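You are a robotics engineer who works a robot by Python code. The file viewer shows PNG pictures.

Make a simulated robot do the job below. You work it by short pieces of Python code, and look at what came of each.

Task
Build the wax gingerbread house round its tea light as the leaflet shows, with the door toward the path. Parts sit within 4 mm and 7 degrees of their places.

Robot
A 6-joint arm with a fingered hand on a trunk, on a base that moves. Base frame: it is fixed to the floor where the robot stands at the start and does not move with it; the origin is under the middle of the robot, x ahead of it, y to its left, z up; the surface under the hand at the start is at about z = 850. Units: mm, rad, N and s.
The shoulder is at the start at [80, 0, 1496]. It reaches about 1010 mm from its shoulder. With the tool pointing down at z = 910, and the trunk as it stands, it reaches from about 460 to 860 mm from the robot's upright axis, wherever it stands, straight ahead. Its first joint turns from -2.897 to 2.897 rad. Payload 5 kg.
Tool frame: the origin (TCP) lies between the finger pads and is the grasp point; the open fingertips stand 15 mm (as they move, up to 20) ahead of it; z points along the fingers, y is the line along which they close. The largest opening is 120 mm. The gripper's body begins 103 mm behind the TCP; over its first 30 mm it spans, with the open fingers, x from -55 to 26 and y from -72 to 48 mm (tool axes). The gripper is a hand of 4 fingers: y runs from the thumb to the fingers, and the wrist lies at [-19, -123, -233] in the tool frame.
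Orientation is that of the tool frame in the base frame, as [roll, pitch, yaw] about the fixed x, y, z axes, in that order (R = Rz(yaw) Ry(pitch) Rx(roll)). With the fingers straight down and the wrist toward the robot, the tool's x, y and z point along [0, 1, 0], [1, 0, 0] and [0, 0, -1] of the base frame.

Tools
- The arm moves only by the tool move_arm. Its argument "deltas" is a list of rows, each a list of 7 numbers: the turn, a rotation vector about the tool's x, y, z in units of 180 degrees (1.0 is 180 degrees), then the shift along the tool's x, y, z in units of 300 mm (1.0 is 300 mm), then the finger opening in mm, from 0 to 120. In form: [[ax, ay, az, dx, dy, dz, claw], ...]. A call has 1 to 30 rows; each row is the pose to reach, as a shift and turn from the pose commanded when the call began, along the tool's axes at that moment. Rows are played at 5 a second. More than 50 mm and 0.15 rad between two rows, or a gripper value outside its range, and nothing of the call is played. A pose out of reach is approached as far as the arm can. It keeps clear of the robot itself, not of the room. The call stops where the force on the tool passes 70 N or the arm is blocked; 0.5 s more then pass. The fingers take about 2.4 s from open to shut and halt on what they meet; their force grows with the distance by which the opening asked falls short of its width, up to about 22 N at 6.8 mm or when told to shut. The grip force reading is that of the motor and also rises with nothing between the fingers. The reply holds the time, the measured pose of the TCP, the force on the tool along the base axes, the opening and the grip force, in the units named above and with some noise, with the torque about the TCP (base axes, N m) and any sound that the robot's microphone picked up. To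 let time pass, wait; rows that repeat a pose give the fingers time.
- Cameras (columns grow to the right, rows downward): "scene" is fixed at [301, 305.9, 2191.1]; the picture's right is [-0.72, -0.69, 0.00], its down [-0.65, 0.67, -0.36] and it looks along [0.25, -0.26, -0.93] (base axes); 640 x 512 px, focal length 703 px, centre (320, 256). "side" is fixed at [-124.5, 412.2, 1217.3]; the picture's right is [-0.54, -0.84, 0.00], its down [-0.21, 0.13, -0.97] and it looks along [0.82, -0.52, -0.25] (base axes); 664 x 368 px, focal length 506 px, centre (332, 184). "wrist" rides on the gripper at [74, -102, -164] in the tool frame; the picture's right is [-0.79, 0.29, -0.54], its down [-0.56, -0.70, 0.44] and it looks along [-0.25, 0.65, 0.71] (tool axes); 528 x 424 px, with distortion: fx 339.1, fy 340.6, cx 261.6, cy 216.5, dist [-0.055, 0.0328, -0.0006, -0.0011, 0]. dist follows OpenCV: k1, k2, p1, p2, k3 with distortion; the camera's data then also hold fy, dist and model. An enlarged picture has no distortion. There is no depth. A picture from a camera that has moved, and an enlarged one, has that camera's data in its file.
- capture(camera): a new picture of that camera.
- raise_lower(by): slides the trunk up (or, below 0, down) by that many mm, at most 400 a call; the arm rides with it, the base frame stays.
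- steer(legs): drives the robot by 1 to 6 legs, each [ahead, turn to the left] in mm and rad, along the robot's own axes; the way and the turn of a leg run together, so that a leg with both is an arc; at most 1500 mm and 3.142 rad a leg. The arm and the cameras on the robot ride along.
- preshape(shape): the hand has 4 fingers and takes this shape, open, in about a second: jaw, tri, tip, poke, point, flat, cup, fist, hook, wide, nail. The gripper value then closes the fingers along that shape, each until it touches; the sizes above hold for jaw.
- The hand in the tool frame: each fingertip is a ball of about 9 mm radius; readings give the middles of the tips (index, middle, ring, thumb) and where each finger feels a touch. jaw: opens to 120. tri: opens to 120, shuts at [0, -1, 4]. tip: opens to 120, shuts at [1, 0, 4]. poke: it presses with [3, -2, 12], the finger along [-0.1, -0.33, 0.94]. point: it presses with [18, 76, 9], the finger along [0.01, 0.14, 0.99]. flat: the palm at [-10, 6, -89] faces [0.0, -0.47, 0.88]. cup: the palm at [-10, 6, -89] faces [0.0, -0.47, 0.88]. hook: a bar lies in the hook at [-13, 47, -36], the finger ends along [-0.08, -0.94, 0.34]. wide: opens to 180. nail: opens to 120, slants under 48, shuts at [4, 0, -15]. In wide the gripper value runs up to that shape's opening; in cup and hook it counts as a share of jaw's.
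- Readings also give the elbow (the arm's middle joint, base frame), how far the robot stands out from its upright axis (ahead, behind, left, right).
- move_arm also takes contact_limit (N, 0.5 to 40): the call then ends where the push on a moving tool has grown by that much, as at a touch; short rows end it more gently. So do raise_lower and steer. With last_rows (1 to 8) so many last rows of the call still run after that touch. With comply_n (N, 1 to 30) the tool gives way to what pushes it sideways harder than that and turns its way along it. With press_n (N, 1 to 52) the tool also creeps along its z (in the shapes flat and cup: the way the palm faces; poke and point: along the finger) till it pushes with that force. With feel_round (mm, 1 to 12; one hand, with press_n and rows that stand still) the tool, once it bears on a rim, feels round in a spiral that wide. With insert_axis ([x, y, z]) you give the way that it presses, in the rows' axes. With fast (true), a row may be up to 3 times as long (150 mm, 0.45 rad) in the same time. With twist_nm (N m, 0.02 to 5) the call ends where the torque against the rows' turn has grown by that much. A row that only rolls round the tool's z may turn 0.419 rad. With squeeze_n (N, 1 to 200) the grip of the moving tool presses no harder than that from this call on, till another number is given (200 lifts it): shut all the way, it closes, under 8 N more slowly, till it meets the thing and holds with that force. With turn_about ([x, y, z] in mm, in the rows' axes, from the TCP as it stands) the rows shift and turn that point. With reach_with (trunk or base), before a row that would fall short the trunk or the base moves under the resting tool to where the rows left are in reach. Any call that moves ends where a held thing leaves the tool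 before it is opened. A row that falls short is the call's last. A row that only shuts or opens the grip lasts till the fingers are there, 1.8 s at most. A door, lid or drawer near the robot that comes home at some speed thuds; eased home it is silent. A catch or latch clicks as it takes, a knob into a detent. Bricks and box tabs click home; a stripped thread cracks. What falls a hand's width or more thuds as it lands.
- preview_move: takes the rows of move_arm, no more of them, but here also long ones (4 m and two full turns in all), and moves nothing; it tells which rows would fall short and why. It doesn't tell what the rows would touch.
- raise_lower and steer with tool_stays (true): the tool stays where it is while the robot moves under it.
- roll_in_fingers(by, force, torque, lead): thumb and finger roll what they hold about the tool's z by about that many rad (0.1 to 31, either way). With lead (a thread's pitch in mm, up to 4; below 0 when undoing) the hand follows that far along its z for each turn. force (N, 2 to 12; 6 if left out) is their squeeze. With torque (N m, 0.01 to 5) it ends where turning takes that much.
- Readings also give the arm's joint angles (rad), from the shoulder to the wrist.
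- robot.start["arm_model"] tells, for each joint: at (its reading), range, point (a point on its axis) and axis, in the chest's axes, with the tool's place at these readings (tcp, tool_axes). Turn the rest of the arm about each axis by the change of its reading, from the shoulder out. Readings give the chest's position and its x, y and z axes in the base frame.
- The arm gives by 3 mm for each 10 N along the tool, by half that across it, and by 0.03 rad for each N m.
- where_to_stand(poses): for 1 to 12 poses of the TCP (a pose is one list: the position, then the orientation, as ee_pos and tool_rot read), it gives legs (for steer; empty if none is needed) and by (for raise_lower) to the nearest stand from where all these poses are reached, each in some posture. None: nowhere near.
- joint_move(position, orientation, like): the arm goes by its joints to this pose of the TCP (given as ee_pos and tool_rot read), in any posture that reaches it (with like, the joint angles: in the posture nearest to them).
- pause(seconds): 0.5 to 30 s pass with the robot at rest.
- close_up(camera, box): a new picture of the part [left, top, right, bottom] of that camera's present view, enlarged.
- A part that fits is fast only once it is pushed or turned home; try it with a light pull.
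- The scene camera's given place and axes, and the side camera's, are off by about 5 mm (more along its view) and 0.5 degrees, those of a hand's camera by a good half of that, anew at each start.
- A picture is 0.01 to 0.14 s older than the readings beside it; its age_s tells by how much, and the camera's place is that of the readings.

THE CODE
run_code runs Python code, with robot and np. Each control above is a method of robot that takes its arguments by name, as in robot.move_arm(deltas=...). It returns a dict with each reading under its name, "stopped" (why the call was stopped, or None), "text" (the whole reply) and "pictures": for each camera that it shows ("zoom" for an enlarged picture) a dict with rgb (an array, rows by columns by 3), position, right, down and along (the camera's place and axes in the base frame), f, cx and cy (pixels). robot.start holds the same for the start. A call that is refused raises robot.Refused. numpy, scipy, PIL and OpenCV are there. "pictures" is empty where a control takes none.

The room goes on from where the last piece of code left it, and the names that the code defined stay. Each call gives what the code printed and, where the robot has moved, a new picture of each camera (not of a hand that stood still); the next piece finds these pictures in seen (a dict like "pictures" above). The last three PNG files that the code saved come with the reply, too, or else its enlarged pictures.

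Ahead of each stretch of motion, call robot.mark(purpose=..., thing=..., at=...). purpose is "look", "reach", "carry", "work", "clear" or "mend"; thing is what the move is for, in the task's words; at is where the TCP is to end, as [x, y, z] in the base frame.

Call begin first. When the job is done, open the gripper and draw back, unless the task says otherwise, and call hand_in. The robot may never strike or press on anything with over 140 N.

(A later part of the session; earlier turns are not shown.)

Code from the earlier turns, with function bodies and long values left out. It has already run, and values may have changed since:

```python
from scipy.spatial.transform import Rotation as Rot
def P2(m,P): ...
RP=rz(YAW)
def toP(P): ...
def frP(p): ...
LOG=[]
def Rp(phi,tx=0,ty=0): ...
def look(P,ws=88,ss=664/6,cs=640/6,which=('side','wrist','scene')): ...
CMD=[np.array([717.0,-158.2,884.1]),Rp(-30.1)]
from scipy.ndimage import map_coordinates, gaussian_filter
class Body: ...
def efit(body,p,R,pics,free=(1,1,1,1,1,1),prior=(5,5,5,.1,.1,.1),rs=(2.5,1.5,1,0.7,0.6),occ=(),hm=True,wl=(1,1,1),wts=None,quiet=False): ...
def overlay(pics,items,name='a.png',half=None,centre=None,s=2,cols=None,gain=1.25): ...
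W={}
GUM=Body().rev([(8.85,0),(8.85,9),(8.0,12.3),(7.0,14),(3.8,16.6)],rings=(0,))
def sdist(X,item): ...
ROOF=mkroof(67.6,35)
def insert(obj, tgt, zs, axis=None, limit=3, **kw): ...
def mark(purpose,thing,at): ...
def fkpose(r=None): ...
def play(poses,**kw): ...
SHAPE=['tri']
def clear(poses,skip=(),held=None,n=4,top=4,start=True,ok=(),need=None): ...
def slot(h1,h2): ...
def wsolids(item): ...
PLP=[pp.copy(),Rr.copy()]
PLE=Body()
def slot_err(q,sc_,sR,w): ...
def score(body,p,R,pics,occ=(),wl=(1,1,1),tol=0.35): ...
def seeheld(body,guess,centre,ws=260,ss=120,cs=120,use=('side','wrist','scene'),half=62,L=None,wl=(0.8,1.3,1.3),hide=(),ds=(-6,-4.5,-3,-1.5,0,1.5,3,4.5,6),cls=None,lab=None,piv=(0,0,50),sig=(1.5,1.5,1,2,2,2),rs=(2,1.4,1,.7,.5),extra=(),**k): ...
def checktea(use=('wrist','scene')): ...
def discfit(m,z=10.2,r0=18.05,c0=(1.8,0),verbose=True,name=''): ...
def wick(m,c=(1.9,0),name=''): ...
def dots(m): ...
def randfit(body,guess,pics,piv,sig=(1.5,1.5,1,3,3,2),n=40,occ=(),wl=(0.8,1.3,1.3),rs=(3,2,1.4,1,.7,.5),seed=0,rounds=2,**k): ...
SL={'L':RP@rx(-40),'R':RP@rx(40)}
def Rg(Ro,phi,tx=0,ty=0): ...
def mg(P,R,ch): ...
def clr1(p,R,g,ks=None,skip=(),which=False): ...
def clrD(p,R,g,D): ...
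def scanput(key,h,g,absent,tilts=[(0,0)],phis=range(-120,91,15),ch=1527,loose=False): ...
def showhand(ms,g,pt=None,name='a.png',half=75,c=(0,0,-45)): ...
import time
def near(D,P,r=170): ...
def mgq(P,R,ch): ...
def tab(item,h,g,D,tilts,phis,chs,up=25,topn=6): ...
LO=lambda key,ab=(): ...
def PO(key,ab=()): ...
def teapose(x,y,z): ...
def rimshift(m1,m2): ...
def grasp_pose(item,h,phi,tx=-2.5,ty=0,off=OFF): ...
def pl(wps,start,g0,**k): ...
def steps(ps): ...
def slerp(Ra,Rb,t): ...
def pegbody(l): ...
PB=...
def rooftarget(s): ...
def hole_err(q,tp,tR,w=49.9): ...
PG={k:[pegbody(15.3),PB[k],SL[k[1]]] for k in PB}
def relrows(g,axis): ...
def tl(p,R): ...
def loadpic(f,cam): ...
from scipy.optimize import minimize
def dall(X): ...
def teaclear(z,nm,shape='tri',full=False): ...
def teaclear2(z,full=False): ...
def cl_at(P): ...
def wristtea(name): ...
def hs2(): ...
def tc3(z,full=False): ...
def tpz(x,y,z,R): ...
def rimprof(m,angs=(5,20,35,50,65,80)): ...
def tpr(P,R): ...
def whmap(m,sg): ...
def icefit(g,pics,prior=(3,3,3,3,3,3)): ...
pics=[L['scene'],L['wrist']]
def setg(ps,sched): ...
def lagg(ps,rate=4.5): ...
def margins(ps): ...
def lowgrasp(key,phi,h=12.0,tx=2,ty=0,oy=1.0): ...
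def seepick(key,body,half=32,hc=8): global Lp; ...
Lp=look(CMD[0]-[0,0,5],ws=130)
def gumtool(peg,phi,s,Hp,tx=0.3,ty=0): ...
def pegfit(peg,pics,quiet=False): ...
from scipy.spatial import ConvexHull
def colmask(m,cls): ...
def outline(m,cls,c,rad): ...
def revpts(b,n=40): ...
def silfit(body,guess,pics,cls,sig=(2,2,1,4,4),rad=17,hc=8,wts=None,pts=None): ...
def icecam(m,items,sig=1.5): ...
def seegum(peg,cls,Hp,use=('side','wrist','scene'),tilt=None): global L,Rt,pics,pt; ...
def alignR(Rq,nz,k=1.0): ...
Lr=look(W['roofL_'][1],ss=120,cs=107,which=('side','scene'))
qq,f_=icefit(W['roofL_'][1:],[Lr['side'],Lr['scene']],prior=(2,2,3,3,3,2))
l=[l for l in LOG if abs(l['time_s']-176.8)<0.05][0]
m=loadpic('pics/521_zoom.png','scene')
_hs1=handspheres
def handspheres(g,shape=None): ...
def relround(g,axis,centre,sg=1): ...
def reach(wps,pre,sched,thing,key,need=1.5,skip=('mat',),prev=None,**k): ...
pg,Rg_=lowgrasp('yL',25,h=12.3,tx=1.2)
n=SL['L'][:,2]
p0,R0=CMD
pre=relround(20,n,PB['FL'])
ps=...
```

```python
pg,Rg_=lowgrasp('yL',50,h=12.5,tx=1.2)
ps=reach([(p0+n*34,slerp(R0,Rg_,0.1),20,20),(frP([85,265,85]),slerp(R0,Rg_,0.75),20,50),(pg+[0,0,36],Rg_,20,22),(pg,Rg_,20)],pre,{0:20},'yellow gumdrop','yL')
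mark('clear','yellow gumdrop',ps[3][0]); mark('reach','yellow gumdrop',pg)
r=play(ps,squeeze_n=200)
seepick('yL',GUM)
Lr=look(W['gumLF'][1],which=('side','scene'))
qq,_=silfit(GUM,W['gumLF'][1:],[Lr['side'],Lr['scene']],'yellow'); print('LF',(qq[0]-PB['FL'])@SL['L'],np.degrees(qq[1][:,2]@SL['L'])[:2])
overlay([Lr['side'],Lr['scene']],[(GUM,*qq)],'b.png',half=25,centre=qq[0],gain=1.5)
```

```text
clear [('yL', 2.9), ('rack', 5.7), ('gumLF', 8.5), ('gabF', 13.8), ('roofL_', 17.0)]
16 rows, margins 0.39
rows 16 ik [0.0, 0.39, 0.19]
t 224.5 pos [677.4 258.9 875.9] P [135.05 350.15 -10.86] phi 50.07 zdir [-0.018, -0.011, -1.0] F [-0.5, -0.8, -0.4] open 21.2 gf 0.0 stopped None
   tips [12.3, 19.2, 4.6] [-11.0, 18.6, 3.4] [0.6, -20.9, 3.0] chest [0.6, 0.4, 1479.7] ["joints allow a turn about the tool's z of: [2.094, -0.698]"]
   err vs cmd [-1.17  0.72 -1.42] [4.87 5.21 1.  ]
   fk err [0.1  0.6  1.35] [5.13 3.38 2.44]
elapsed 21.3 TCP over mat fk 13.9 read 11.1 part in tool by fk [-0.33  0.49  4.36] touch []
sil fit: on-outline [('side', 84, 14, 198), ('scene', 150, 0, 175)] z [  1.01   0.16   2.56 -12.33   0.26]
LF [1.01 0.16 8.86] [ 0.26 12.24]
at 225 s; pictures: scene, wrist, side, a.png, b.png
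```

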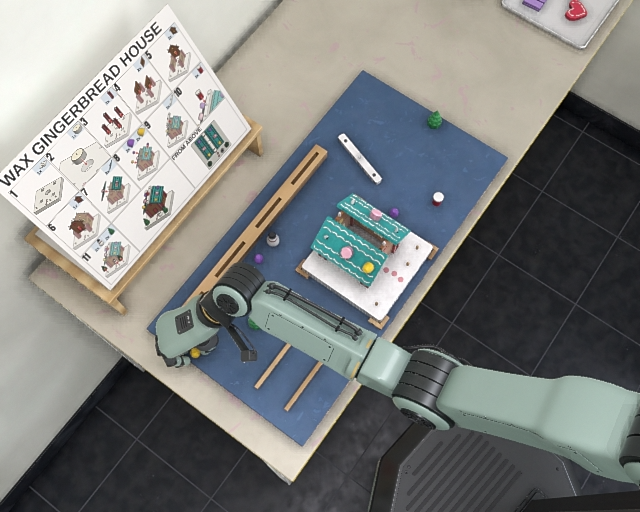

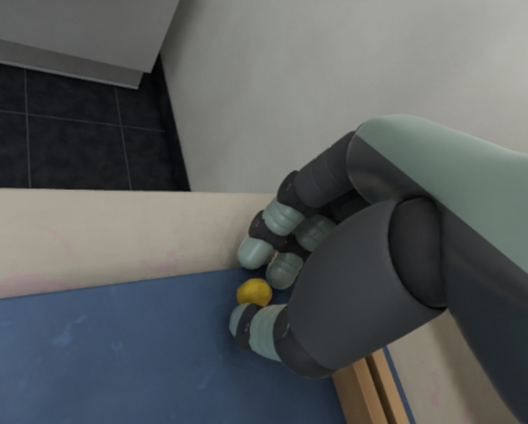

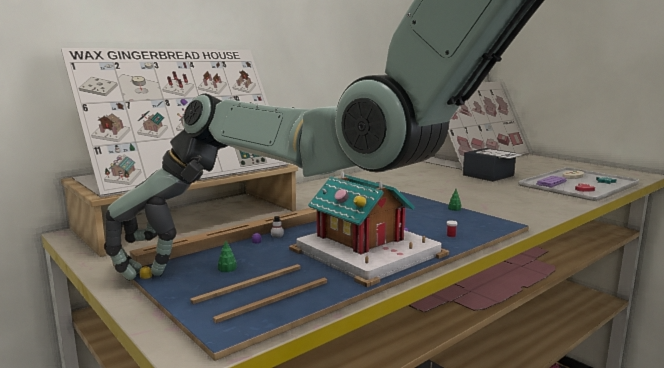

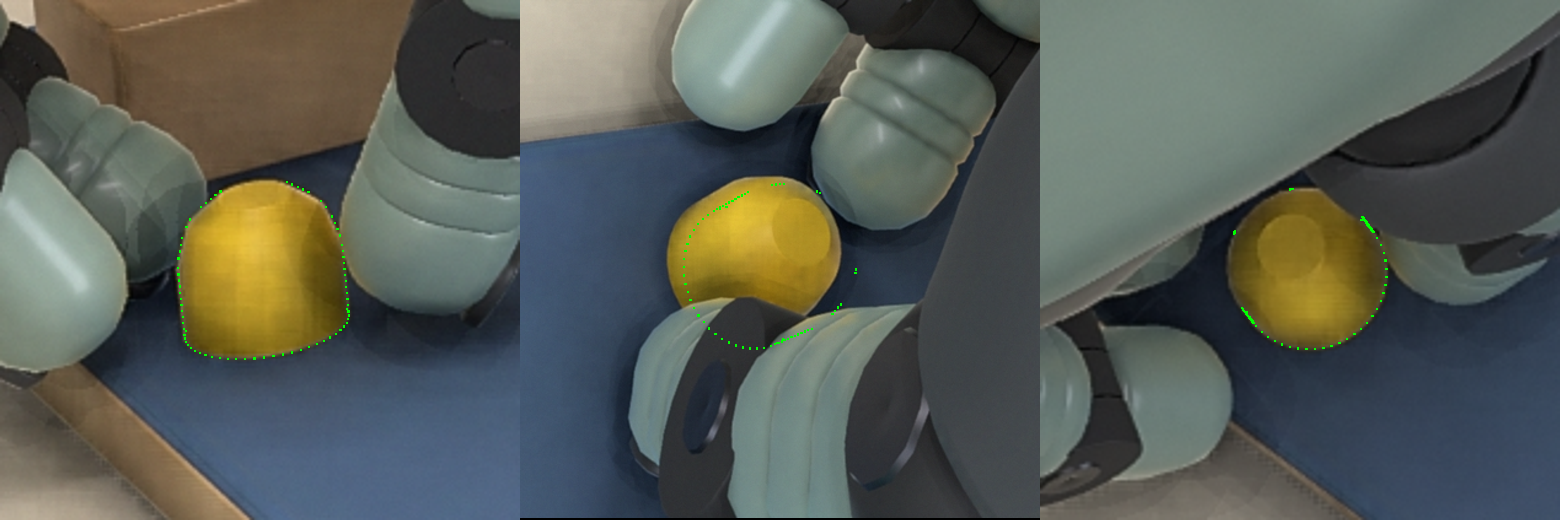

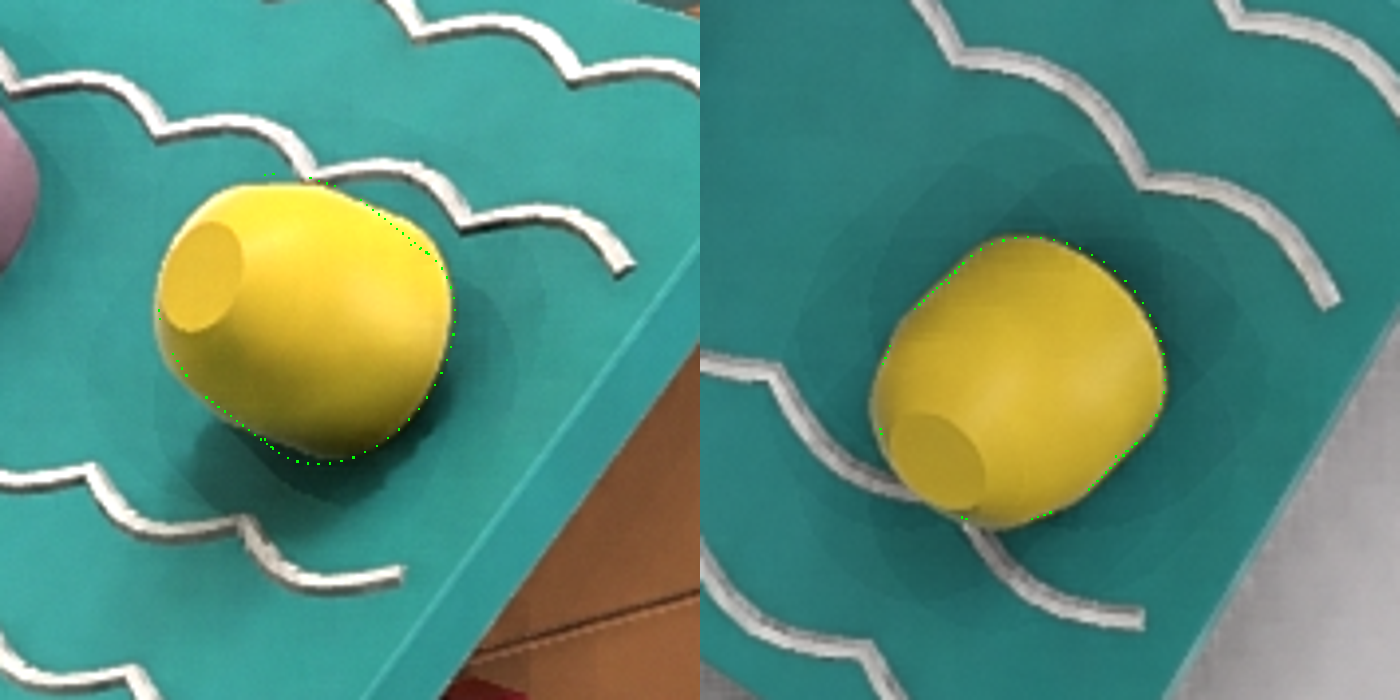

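```python
GUM2=Body().rev([(8.85,0),(8.85,7),(8.6,10),(7.9,12.4),(6.6,14.5),(3.8,16.6)],rings=(0,5))
def gumfit(peg,cls,use=('side','scene'),name='b.png'):
    Ro=SL[peg[1]]; g=(PB[peg]+Ro[:,2]*6.5,Ro); Lr=look(g[0]+Ro[:,2]*8,which=use); pp=[Lr[c] for c in use]
    qq,_=silfit(GUM2,g,pp,cls,sig=(2,2,2,10,10))
    for m in pp: m['hm']=np.zeros(m['rgb'].shape[:2],bool)
    qq=efit(GUM2,*qq,pp,rs=(.8,.6,.5),prior=(1.5,1.5,1.5,.15,.15,.15),quiet=True)
    print(peg,'base (x,slope,normal)',(qq[0]-PB[peg])@Ro,'axis deg',np.degrees(qq[1][:,2]@Ro)[:2],score(GUM2,*qq,pp).round())
    overlay(pp,[(GUM2,*qq)],name,half=20,centre=qq[0]+Ro[:,2]*8,gain=1.3); return qq
qLF=gumfit('FL','yellow')
overlay([Lp['side'],Lp['scene']],[(GUM2,*W['yL'][1:])],'a.png',half=15,centre=W['yL'][1]+[0,0,8],gain=1.3)
```

```text
sil fit: on-outline [('side', 124, 0, 197), ('scene', 120, 0, 174)] z [  0.88  -0.68   3.01 -21.56   0.86]
FL base (x,slope,normal) [ 0.83 -0.81  9.44] axis deg [ 2.49 22.85] [77. 84.]
at 225 s; pictures: b.png, a.png
```

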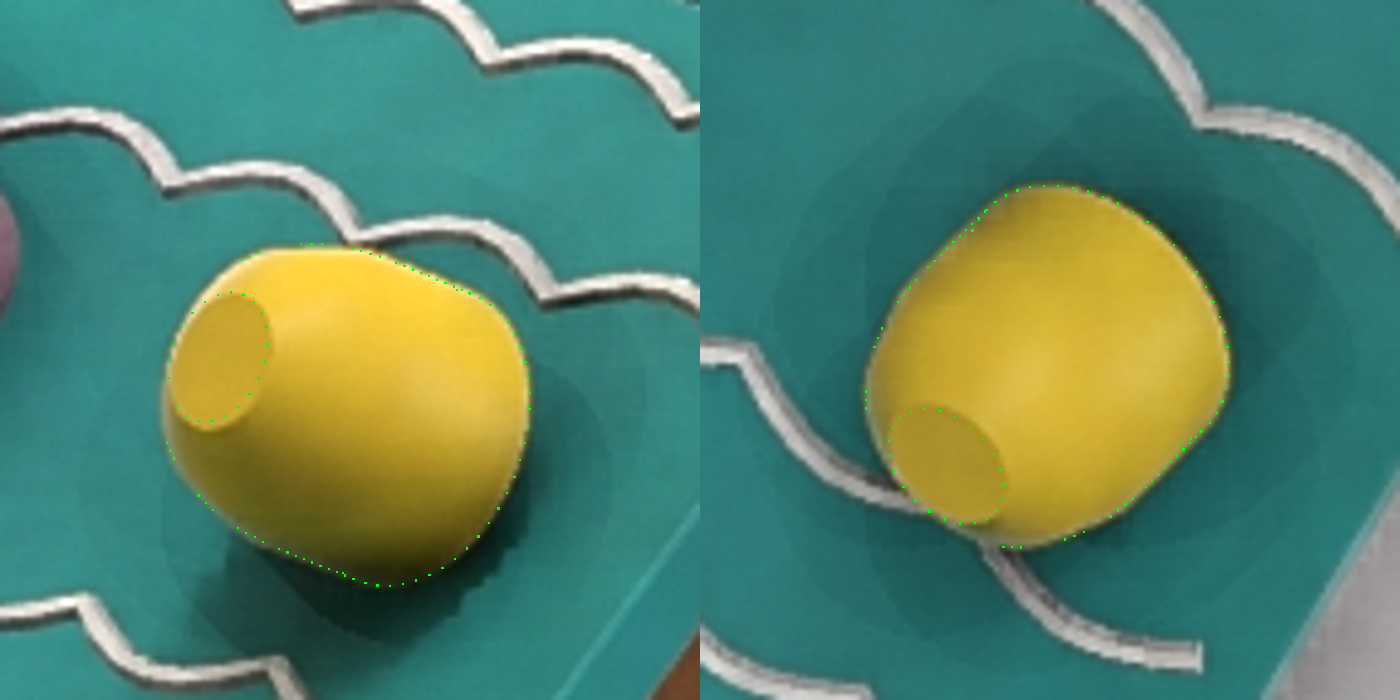

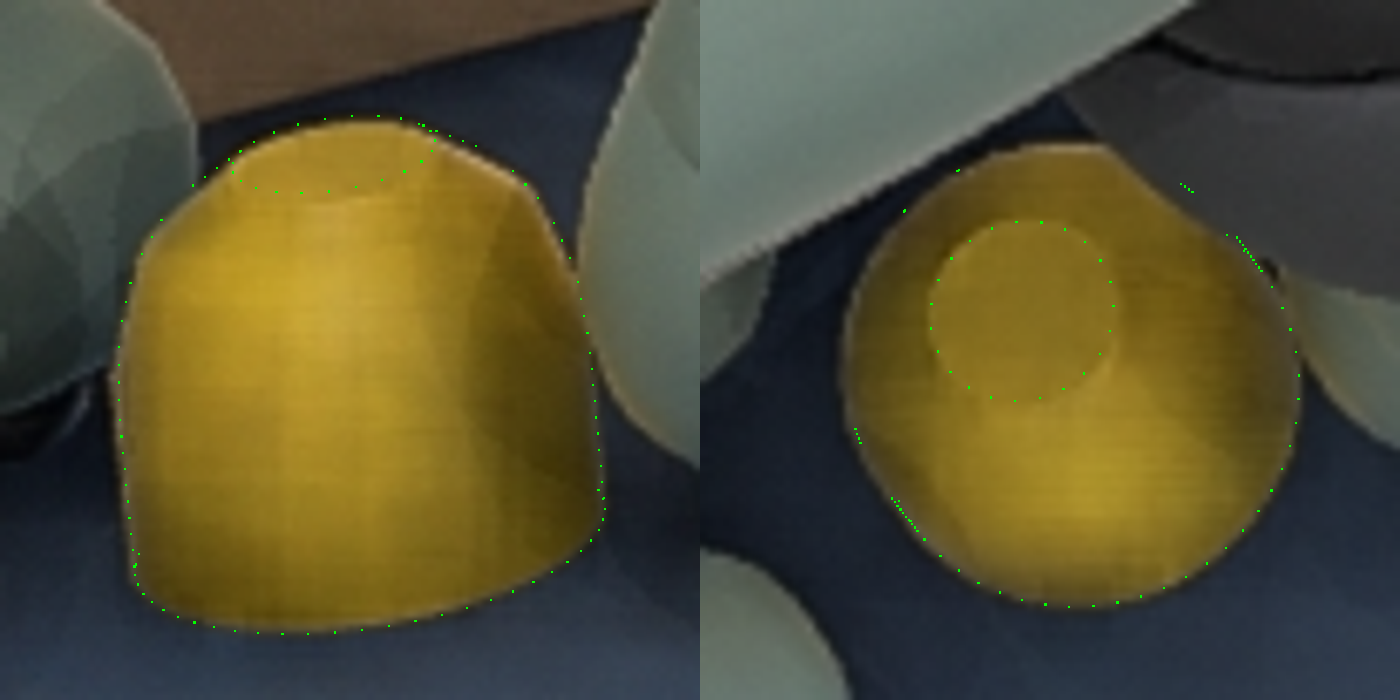

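```python
GUM=GUM2; W['gumLF']=[GUM,*qLF]
p1=CMD[0]-[0,0,1.5]+CMD[1]@[-0.3,-1.3,0]; R1=CMD[1]
r=play([(p1,R1,0)]*4,squeeze_n=6)
seepick('yL',GUM)
```

```text
rows 4 ik [0.0, 0.86, 0.01]
t 225.8 pos [677.1 258.6 876. ] P [134.71 349.9  -10.76] phi 50.23 zdir [-0.014, -0.007, -1.0] F [0.9, 0.2, 3.7] open 5.8 gf 5.6 stopped None
   tips [10.7, 9.2, 4.7] [-10.3, 11.6, 4.4] [0.2, -15.7, 5.1] chest [0.0, 0.2, 1479.7] ['mean force: [0.58, 1.61, 3.2]', 'touch: [[6.5, 5.5, 4.6], [-9.2, 7.8, 8.8], -, [-0.5, -7.1, 5.6]]', "joints allow a turn about the tool's z of: [2.094, -0.698]"]
   err vs cmd [-1.03  1.68  0.15] [8.57 1.71 3.99]
   fk err [0.2  0.73 1.85] [6.61 1.04 0.79]
elapsed 22.6 TCP over mat fk 12.9 read 11.2 part in tool by fk [-0.04  1.59  3.37] touch [[6.0, 6.0, 5.0], [-9.0, 8.0, 9.0], None, [-0.0, -7.0, 6.0]]
at 226 s; pictures: scene, wrist, side, a.png
```

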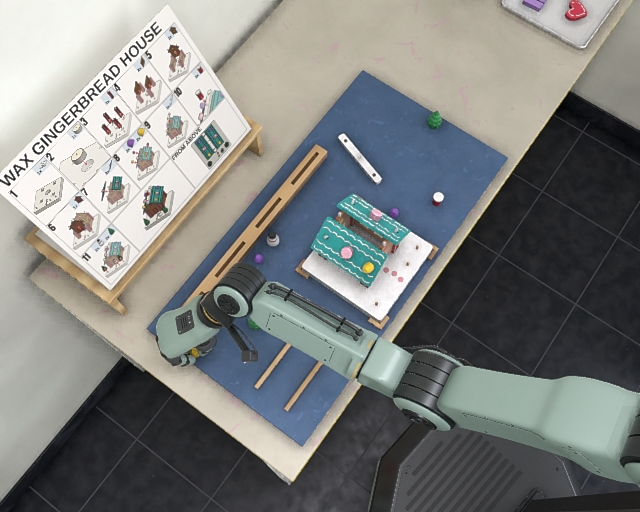

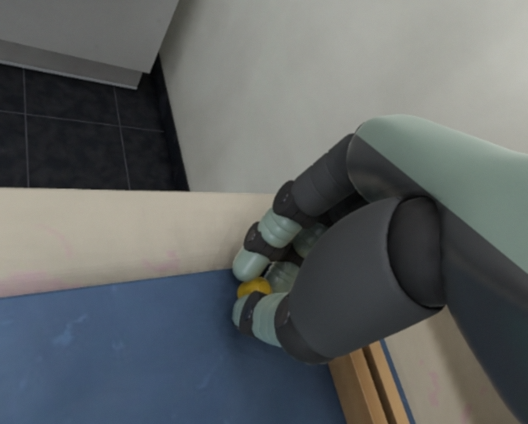

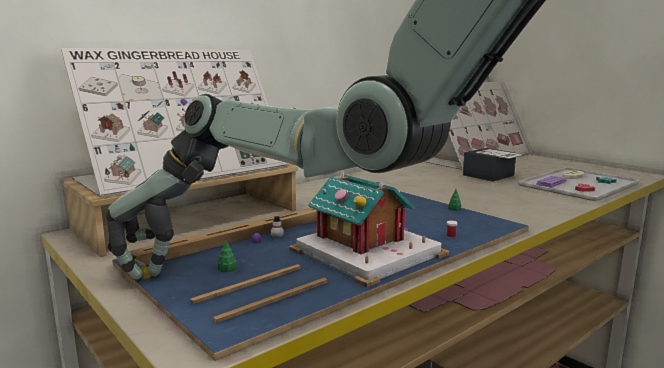

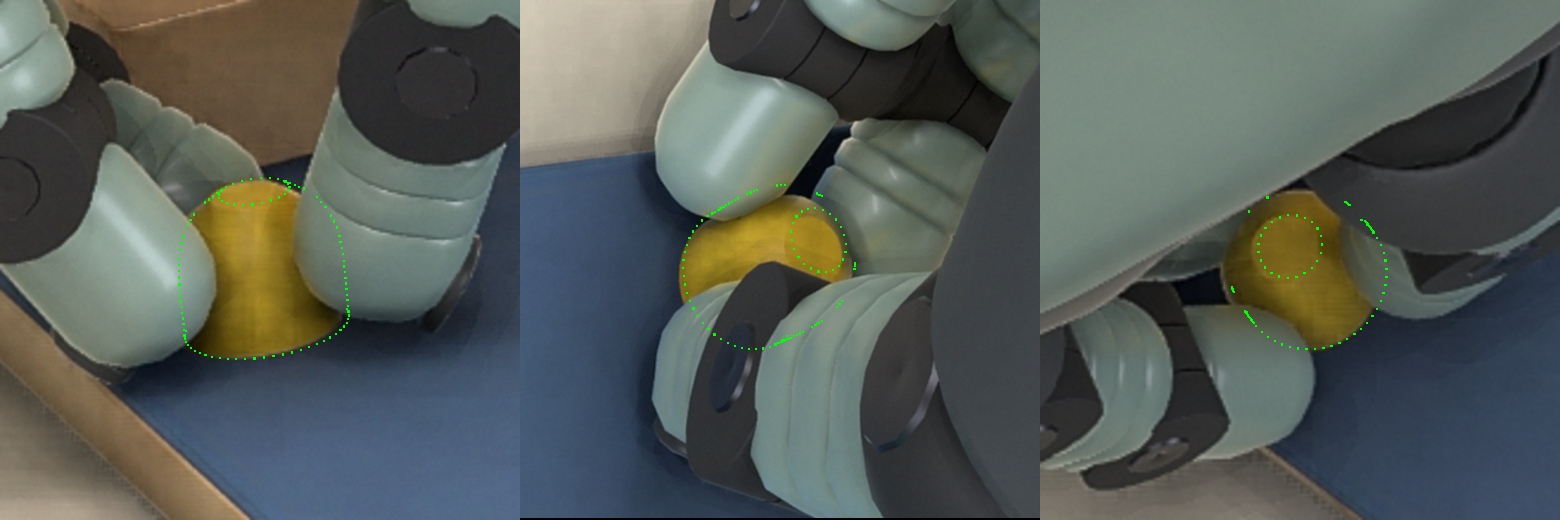

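```python
Lr2=look(W['roofR_'][1],cs=107,which=('scene',)); m=Lr2['scene']; m['hm']=np.zeros(m['rgb'].shape[:2],bool)
for pk in('FR','BR'):
    b=Body().rev([(2.9,8),(2.9,11.8),(1.3,15.3)]); qq=efit(b,PB[pk],SL['R'],[m],free=(1,1,1,0,0,0),rs=(1.2,.8,.6,.5),quiet=True,prior=(.5,.5,.15,.1,.1,.1)); print(pk,toP(qq[0]),'was',toP(PB[pk]),score(b,*qq,[m]))
    PB[pk]=qq[0]; PG[pk]=[pegbody(15.3),PB[pk],SL['R']]
qq,f_=icefit((W['roofR_'][1]-SL['R'][:,2]*0.7+SL['R'][:,1]*0.9,W['roofR_'][2]),[m],prior=(1.5,1.5,.05,.1,.1,1)); hole_err(qq,*rooftarget('R')); W['roofR_']=[ROOF,*qq]
overlay([m],[W['roofR_'],PG['FR'],PG['BR']],'b.png',half=(70,50),centre=qq[0])
W.pop('yL'); Hp=np.array([0,-0.7,13.0]); Hg=(Hp,Rp(0,1.2,0).T@RP)
pe,Re=gumtool('FR',3,19.8,Hp,tx=1.2); n=SL['R'][:,2]; p0,R0=CMD
pre=[(p0+[0,0,5],R0,0)]
ps=pre+pl([(frP([115,320,50]),slerp(R0,Re,0.1),0,40),(frP([-15,60,152]),slerp(R0,Re,0.65),0,50),(frP([-46,-62,146]),slerp(R0,Re,0.95),0,30),(pe+n*20,Re,0,15),(pe,Re,0)],(pre[-1][0],R0),0,w=0.147,v=49)
clear(ps,held=(GUM,*Hg,5),top=6,need=2.5,ok=('mat','held-mat')); print(margins(ps))
mark('carry','yellow gumdrop',PB['FR']+n*19)
r=play(ps)
if not r['stopped']: qg=seegum('FR','yellow',Hp,use=('scene','wrist'))
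```

```text
FR [-49.39 -38.41  80.25] was [-49.3  -37.7   80.25] [18.94]
BR [ 50.33 -38.05  80.25] was [ 49.95 -37.4   80.25] [18.84]
holes (x, slope, normal): front [-0.93 -2.91 -0.14] back [-0.93 -2.85 -0.25] rot [0.07 0.06 0.03]
clear [('mat', -1.9), ('held-mat', -0.7), ('rack', 5.9), ('gabF', 6.6), ('held-gabF', 8.1), ('roofR_', 12.7)]
[0.84, 0.82, 0.75, 0.65, 0.57, 0.49, 0.42, 0.35, 0.28, 0.22, 0.18, 0.17, 0.17, 0.2, 0.23, 0.24]
rows 16 ik [0.0, 0.17, 0.14]
t 229.5 pos [ 551.5 -171.2  990.6] P [-48.22 -58.81 103.84] phi 3.13 zdir [-0.023, 0.647, -0.762] F [0.6, 0.4, -0.6] open 3.1 gf 6.1 stopped None
   tips [11.4, 8.7, 4.6] [-10.3, 11.6, 4.4] [0.2, -15.7, 5.1] chest [0.1, -0.5, 1480.2] ['touch: [[6.0, 6.3, 4.4], [-5.8, 6.8, 6.7], -, [-0.5, -6.3, 6.0]]', "joints allow a turn about the tool's z of: [1.222, -0.873]"]
   err vs cmd [ 0.12  0.65 -1.56] [6.66 2.44 1.24]
   fk err [-0.55  0.88  0.27] [5.22 2.55 1.17]
ice cam shift [ 0.46  0.65 -1.34] score 161
sil fit: on-outline [('scene', 52, 0, 171), ('wrist', 39, 0, 140)] z [ 2.37 -0.11 -2.15 -8.09  2.08]
base vs peg (x,slope,normal) [ 2.25  0.57 15.84] axis [1.81 7.86] in tool [-0.11  1.72 15.1 ] elapsed 26.3
at 229 s; pictures: scene, wrist, side, b.png, a.png
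```

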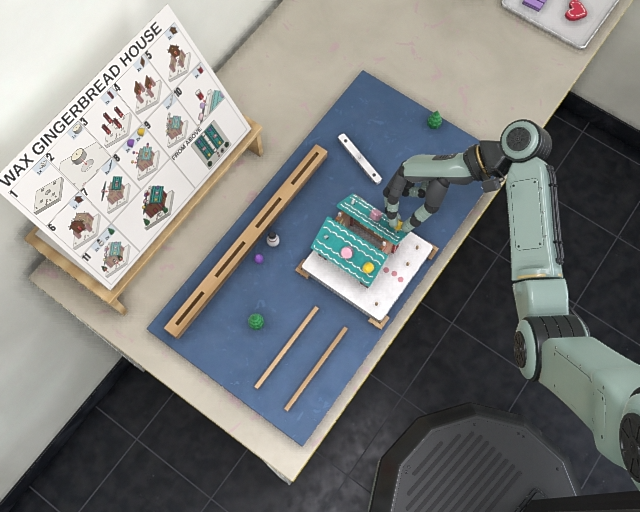

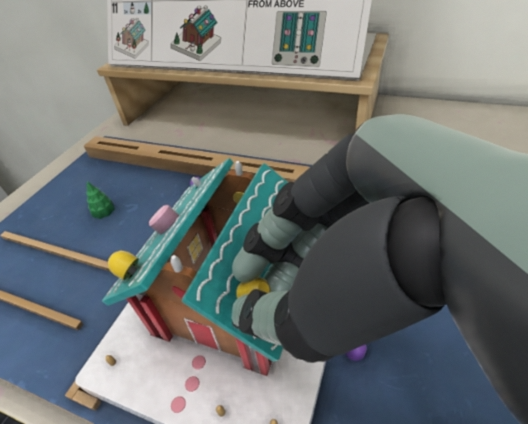

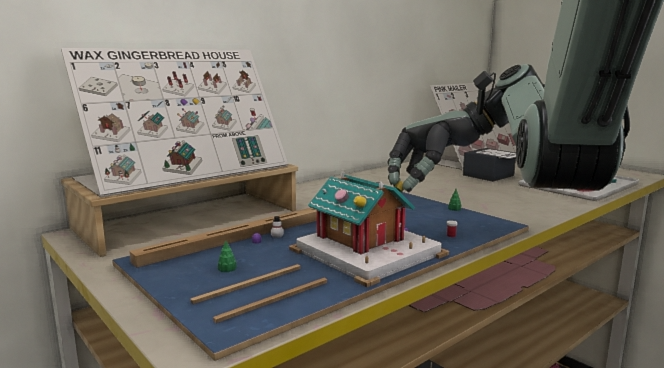

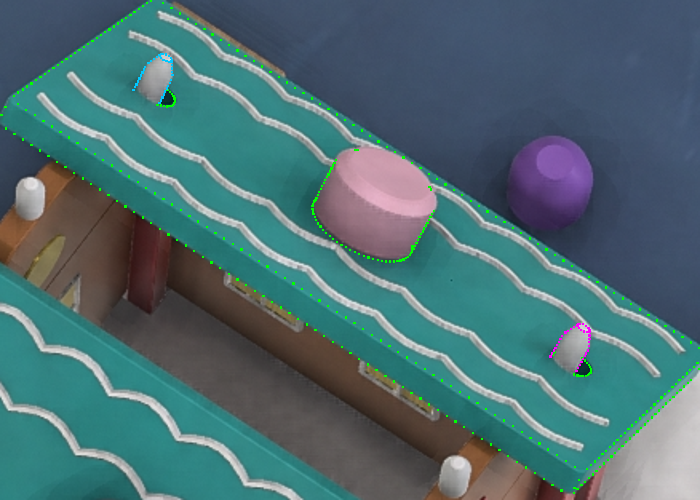

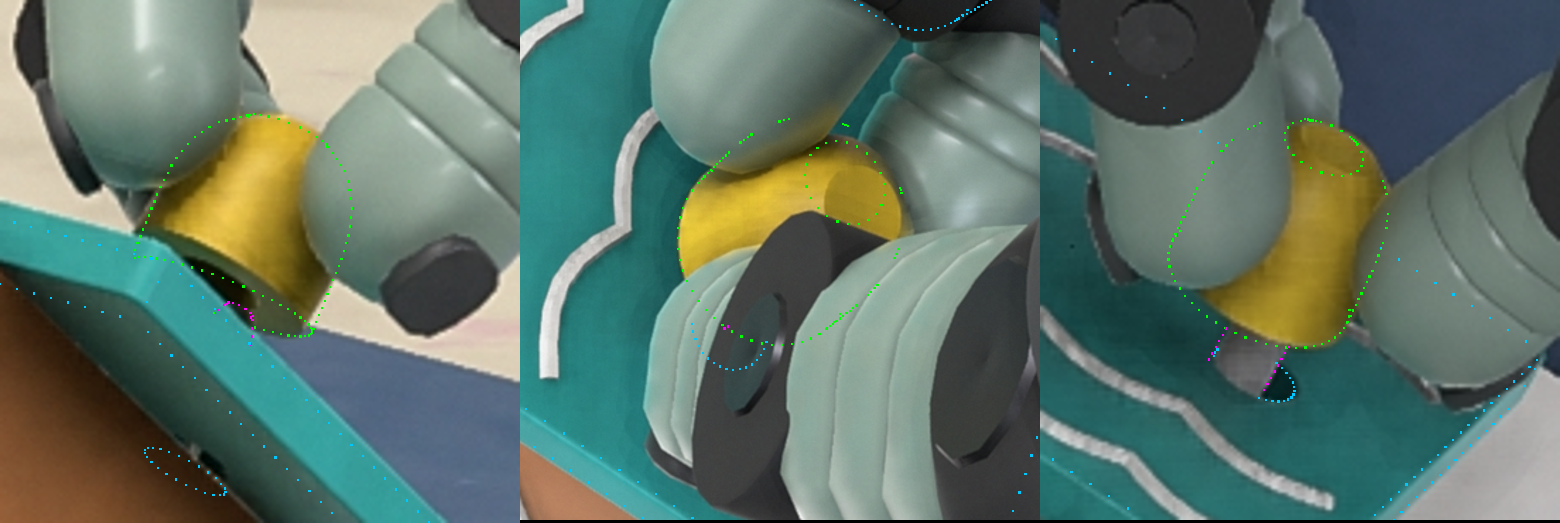

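```python
Lr=look(W['roofR_'][1],ss=110,cs=107,which=('side','scene')); pp=[Lr['side'],m]
Lr['side']['hm']=np.zeros(Lr['side']['rgb'].shape[:2],bool)
occ=sum([wsolids(W[k]) for k in W if k.startswith(('post','wall','gab','roofL_'))],[])
tpR,tRR=rooftarget('R')
qq=randfit(ROOF,(tpR+tRR@[-.9,-1.2,1],tRR),pp,(0,0,3),sig=(.4,.6,.6,.3,.2,.2),n=12,occ=occ,rs=(1.2,.8,.6,.5),prior=(2,2,2,.01,.01,.01)); hole_err(qq,tpR,tRR); W['roofR_']=[ROOF,*qq]
overlay(pp,[W['roofR_'],W['roofL_'],W['gabF'],W['gabB']],'b.png',half=(75,45),centre=qq[0]+[0,0,10],gain=1.5)
# pegs: slide along the scene ray to the roof's underside
for pk in('FR','BR'):
    d=PB[pk]-m['C']; d/=np.linalg.norm(d); n=qq[1][:,2]; t_=((qq[0]-PB[pk])@n)/(d@n); print(pk,'on ray',toP(PB[pk]+d*t_),'vs hole',(PB[pk]+d*t_-qq[0])@qq[1])
```

```text
score [138. 332.] P [ -0.82 -39.7   80.56]
  score [138. 332.] P [ -0.82 -39.7   80.56]
  score [138. 332.] P [ -0.82 -39.71  80.56]
  score [138. 332.] P [ -0.82 -39.71  80.56]
holes (x, slope, normal): front [-1.29 -0.96  1.19] back [-1.29 -0.9   1.18] rot [-0.47  0.01  0.04]
FR on ray [-49.73 -37.5   82.53] vs hole [-48.9    3.12   0.  ]
BR on ray [ 49.81 -37.16  82.51] vs hole [50.64  3.04 -0.  ]
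at 229 s; pictures: b.png
```

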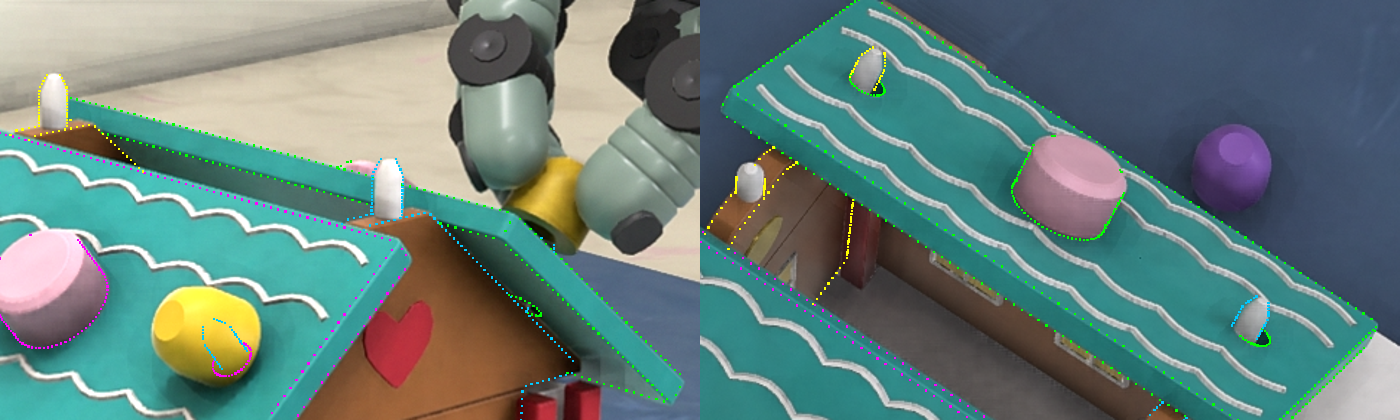

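```python
for pk,x in(('FR',-49.9),('BR',49.9)):
    PB[pk]=qq[0]+qq[1]@[x+0.95,0.8,0]; PG[pk]=[pegbody(14.3),PB[pk],SL['R']]; print(pk,toP(PB[pk]))
qg=seegum('FR','yellow',Hp,use=('side','scene','wrist'))
for m_ in pics: m_.pop('hm',None)
qg1=efit(GUM,*qg,pics,rs=(.8,.6,.5),prior=(1,1,1,.08,.08,.08),quiet=True,wl=(.6,1.3,1.3)); print((qg1[0]-PB['FR'])@SL['R'],np.degrees(qg1[1][:,2]@SL['R'])[:2],score(GUM,*qg1,pics).round())
```

```text
FR [-49.77 -39.29  81.05]
BR [ 50.03 -38.88  81.09]
ice cam shift [-0.16  1.51  0.9 ] score 156
sil fit: on-outline [('side', 16, 0, 163), ('scene', 37, 0, 171), ('wrist', 31, 4, 141)] z [ 2.15  0.31 -1.59 -3.45 -0.95]
base vs peg (x,slope,normal) [ 1.76  3.24 16.38] axis [-0.97  3.1 ] in tool [ 0.31  1.48 14.54] elapsed 26.3
[ 1.98  2.96 16.07] [-0.67  4.57] [28. 28. 16.]
at 229 s; pictures: a.png
```

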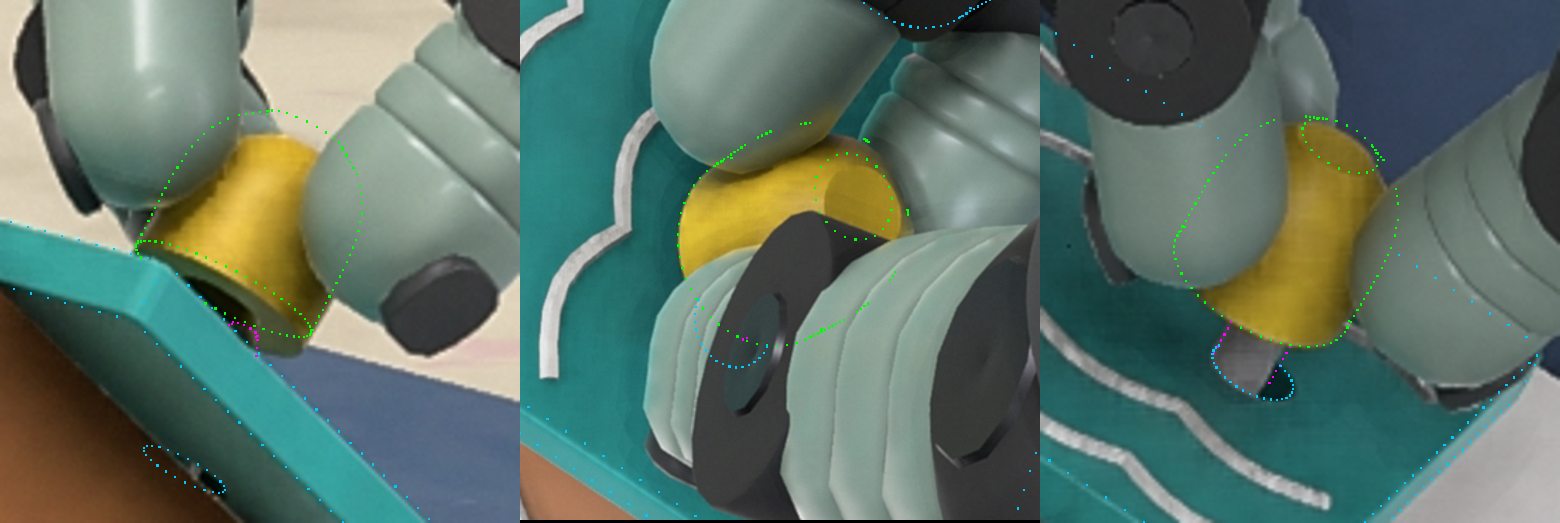

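```python
def silfit(body,guess,pics,cls,sig=(2,2,1.5,5,5),rad=16,hc=8,wts=None,pts=None,seed=0):
    p0,R0=guess; V=revpts(body,28) if pts is None else pts; O=[outline(m,cls,p0+R0[:,2]*hc,rad) for m in pics]; sig=np.array(sig,float); rg=np.random.default_rng(seed)
    def ap(z): return p0+R0@z[:3],R0@Rot.from_rotvec(np.radians([z[3],z[4],0])).as_matrix()
    def dist(z):
        p,R=ap(z); X=V@R.T+p; out=[]
        for m,(U,k) in zip(pics,O):
            if len(U)==0: out.append(np.zeros(0)); continue
            E=ConvexHull(P2(m,X)).equations; out.append(((U@E[:,:2].T+E[:,2]).max(1)+0.5)/k)
        return out
    def cost(z,s):
        c=0.5*np.sum((z/sig)**2)
        for j,d in enumerate(dist(z)): c+=(wts[j] if wts else 1)*0.25*np.sum(np.where(d>0,np.log1p((d/s)**2)*1.5,1-np.exp(-(d/s)**2)))
        return c
    res=[]
    for rep in range(3):
        mu=np.zeros(5); C=np.diag(sig**2)
        for i in range(16):
            s=max(0.3,1.0*0.85**i); Z=rg.multivariate_normal(mu,C,90); Z[0]=mu; F=np.array([cost(z,s) for z in Z]); e=Z[np.argsort(F)[:14]]
            C=0.35*C+0.65*((e-mu).T@(e-mu))/len(e); mu=e.mean(0)
        r_=minimize(cost,mu,args=(0.3,),method='Nelder-Mead',options=dict(xatol=.02,fatol=.01)); res.append((r_.fun,r_.x))
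    res.sort(key=lambda a:a[0]); z=res[0][1]
    print('sil fit',[(m['cam'],int((np.abs(d)<.3).sum()),int((d>.4).sum()),len(d)) for m,d in zip(pics,dist(z))],[(round(f,1),x.round(1).tolist()) for f,x in res])
    return ap(z),O
t_=time.time(); qg=seegum('FR','yellow',Hp,use=('side','scene')); print(time.time()-t_)
```

```text
ice cam shift [ 1.34  2.05 -0.5 ] score 152
sil fit [('side', 35, 0, 163), ('scene', 72, 0, 171)] [(np.float64(61.8), [1.2, 0.5, -1.9, 4.9, 2.3]), (np.float64(61.8), [1.2, 0.5, -1.9, 4.9, 2.3]), (np.float64(61.8), [1.2, 0.5, -1.9, 4.8, 2.3])]
base vs peg (x,slope,normal) [ 2.29  2.91 14.68] axis [ 2.7  -5.08] in tool [ 0.51  0.52 14.86] elapsed 26.3
7.75262451171875
at 229 s; pictures: a.png
```

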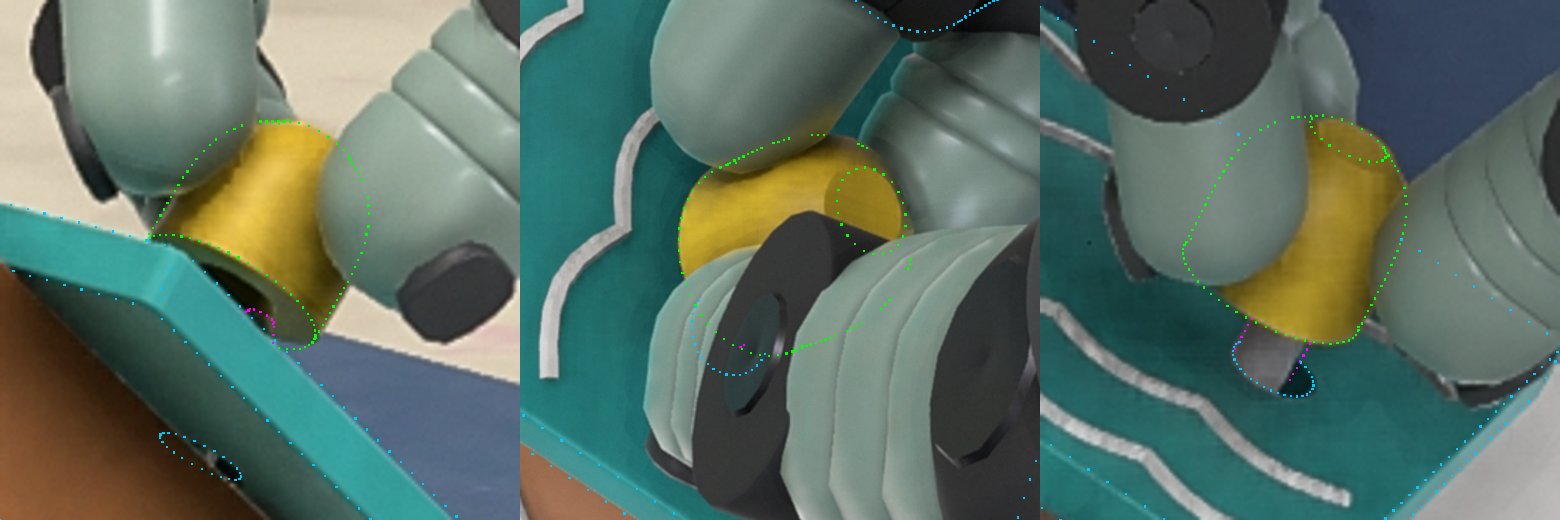

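```python
n=SL['R'][:,2]; qg=(qg[0],SL['R'])
r=insert(qg,(PB['FR'],SL['R']),[15.4,14.6,11.5,8,6,4.9],axis=n,limit=3)
Hp=np.array([0.5,0.5,14.8])
qg2=seegum('FR','yellow',Hp,use=('side','scene'))
```

```text
rows 6 ik [0.0, 0.23, 0.01]
t 231.2 pos [ 548.3 -168.3  981. ] P [-50.99 -55.5   94.24] phi 3.14 zdir [-0.023, 0.646, -0.763] F [0.0, -0.6, 1.1] open 4.1 gf 5.8 stopped None
   tips [11.4, 8.7, 4.6] [-10.3, 11.6, 4.4] [0.0, -14.3, 4.0] chest [-0.1, -0.2, 1480.2] ['touch: [[6.7, 5.9, 5.5], [-6.2, 8.1, 6.3], -, [-0.8, -7.3, 6.9]]', "joints allow a turn about the tool's z of: [1.396, -0.873]"]
   err vs cmd [-0.27 -0.16 -1.8 ] [4.7  2.03 1.24]
   fk err [0.51 0.1  0.29] [5.28 1.67 2.21]
ice cam shift [ 0.6   2.04 -0.44] score 168
sil fit [('side', 19, 95, 184), ('scene', 62, 3, 171)] [(np.float64(194.2), [0.2, -3.2, -1.9, 7.7, 6.3]), (np.float64(194.2), [0.2, -3.2, -1.9, 7.7, 6.3]), (np.float64(194.2), [0.2, -3.2, -1.9, 7.7, 6.2])]
base vs peg (x,slope,normal) [ 0.66 -3.76  3.63] axis [ 6.78 -7.62] in tool [-2.72  0.75 16.68] elapsed 28.0
at 231 s; pictures: scene, wrist, side, a.png
```

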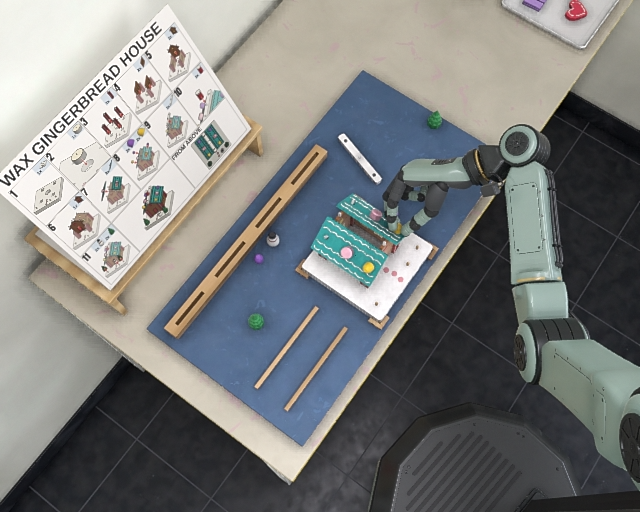

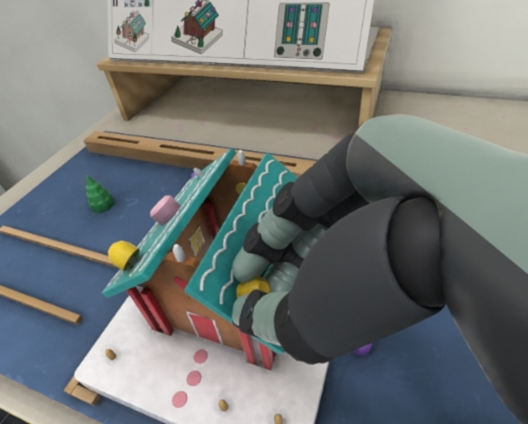

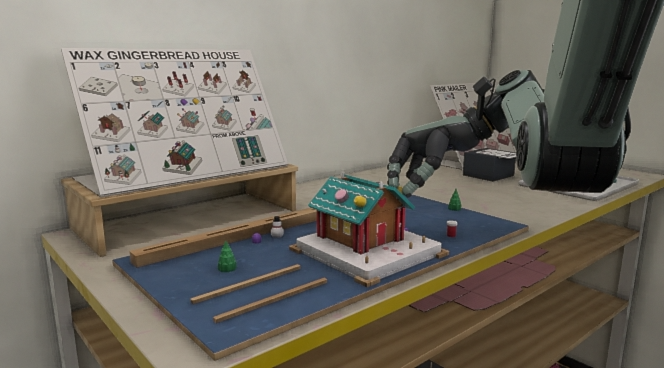

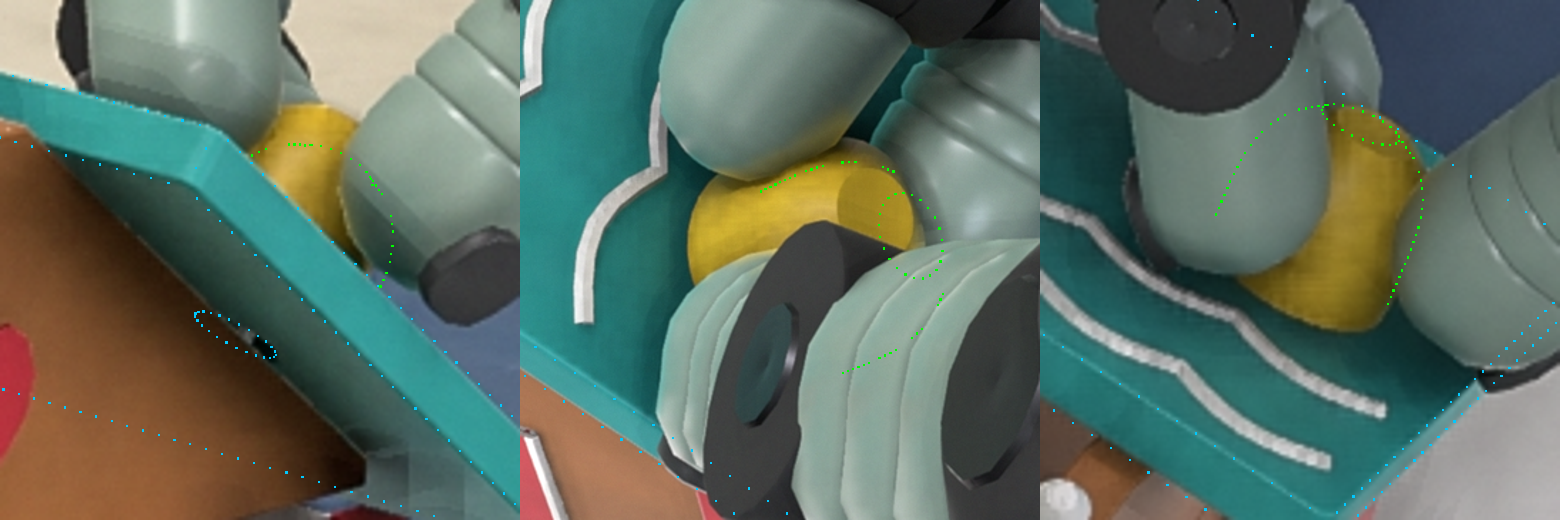

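```python
_cm=colmask
def colmask(m,cls):
    mk=_cm(m,cls)
    if cls=='yellow':
        a=m['rgb'].astype(np.float32); mk=mk&(gaussian_filter(a[...,1]/(a[...,0]+2),1)>0.68)
    return mk
def relround(g,axis,centre,sg=1,wait=3):
    p0,R0=CMD; dR=Rot.from_rotvec(axis*0.03*sg).as_matrix(); p1=centre+dR@(p0-centre)
    return [(p1,dR@R0,g)]*wait+[(p1+axis*0.5,dR@R0,g),]
W['gumRF']=[GUM,PB['FR']+n*6,SL['R']]
pg,Rg_=lowgrasp('pR',-12,h=12.0,tx=1.2); p0,R0=CMD
pre=relround(20,n,PB['FR'],sg=-1)
ps=reach([(p0+n*36,slerp(R0,Rg_,0.1),20,20),(frP([-22,-122,80]),slerp(R0,Rg_,0.65),20,30),(pg+[0,0,28],slerp(R0,Rg_,0.97),20,18),(pg,Rg_,20)],pre,{0:20},'purple gumdrop','pR')
mark('clear','yellow gumdrop',ps[5][0]); mark('reach','purple gumdrop',pg)
r=play(ps,squeeze_n=200)
seepick('pR',GUM)
qRF=gumfit('FR','yellow',use=('scene',))
```

```text
clear [('plate', 0.7), ('pR', 2.8), ('gumRF', 7.4), ('roofR_', 7.7), ('gabF', 13.5)]
Traceback (most recent call last):
  File "code181", line 14, in <module>
    ps=reach([(p0+n*36,slerp(R0,Rg_,0.1),20,20),(frP([-22,-122,80]),slerp(R0,Rg_,0.65),20,30),(pg+[0,0,28],slerp(R0,Rg_,0.97),20,18),(pg,Rg_,20)],pre,{0:20},'purple gumdrop','pR')
  File "code171", line 12, in reach
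    clear(lagg(ps)[len(pre):],skip=skip,top=5,start=False,need=need,ok=(key,)); print(len(ps),'rows, margins',min(margins(ps)))
    ~~~~~^^^^^^^^^^^^^^^^^^^^^^^^^^^^^^^^^^^^^^^^^^^^^^^^^^^^^^^^^^^^^^^^^^^^^
  File "code67", line 27, in clear
    if need is not None: assert all(v>=need or k in ok for k,v in srt),'too close'
                                ~~~^^^^^^^^^^^^^^^^^^^^^^^^^^^^^^^^^^^
AssertionError: too close
at 231 s; pictures: none, as the robot has not moved
```

```python
for ph in range(-40,16,5):
    p,R=lowgrasp('pR',ph,h=12.0,tx=1.2); S=handspheres(20); d=sdist(S[:,:3]@R.T+p,W['plate'])-S[:,3]; print(ph,[(int(i),round(d[i],1)) for i in np.argsort(d)[:3]])
Lp=look(W['pR'][1],which=('scene',)); overlay([Lp['scene']],[W['pR'],(PLE,*PLP)],half=40,centre=W['pR'][1])
```

```text
-40 [(32, np.float64(-9.0)), (31, np.float64(-5.5)), (33, np.float64(-4.3))]
-35 [(32, np.float64(-7.1)), (33, np.float64(-4.3)), (31, np.float64(-3.8))]
-30 [(32, np.float64(-5.1)), (33, np.float64(-4.3)), (31, np.float64(-2.0))]
-25 [(33, np.float64(-4.3)), (32, np.float64(-3.0)), (31, np.float64(-0.0))]
-20 [(33, np.float64(-3.4)), (32, np.float64(-0.7)), (35, np.float64(1.8))]
-15 [(33, np.float64(-0.9)), (32, np.float64(1.6)), (35, np.float64(1.8))]
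-10 [(34, np.float64(1.8)), (35, np.float64(1.8)), (33, np.float64(1.8))]
-5 [(34, np.float64(2.6)), (35, np.float64(2.6)), (6, np.float64(3.4))]
0 [(5, np.float64(0.8)), (4, np.float64(0.8)), (6, np.float64(1.2))]
5 [(5, np.float64(-2.0)), (4, np.float64(-2.0)), (3, np.float64(-1.2))]
10 [(5, np.float64(-4.6)), (4, np.float64(-4.6)), (3, np.float64(-3.5))]
15 [(3, np.float64(-5.7)), (4, np.float64(-5.5)), (5, np.float64(-5.5))]
at 231 s; pictures: a.png
```

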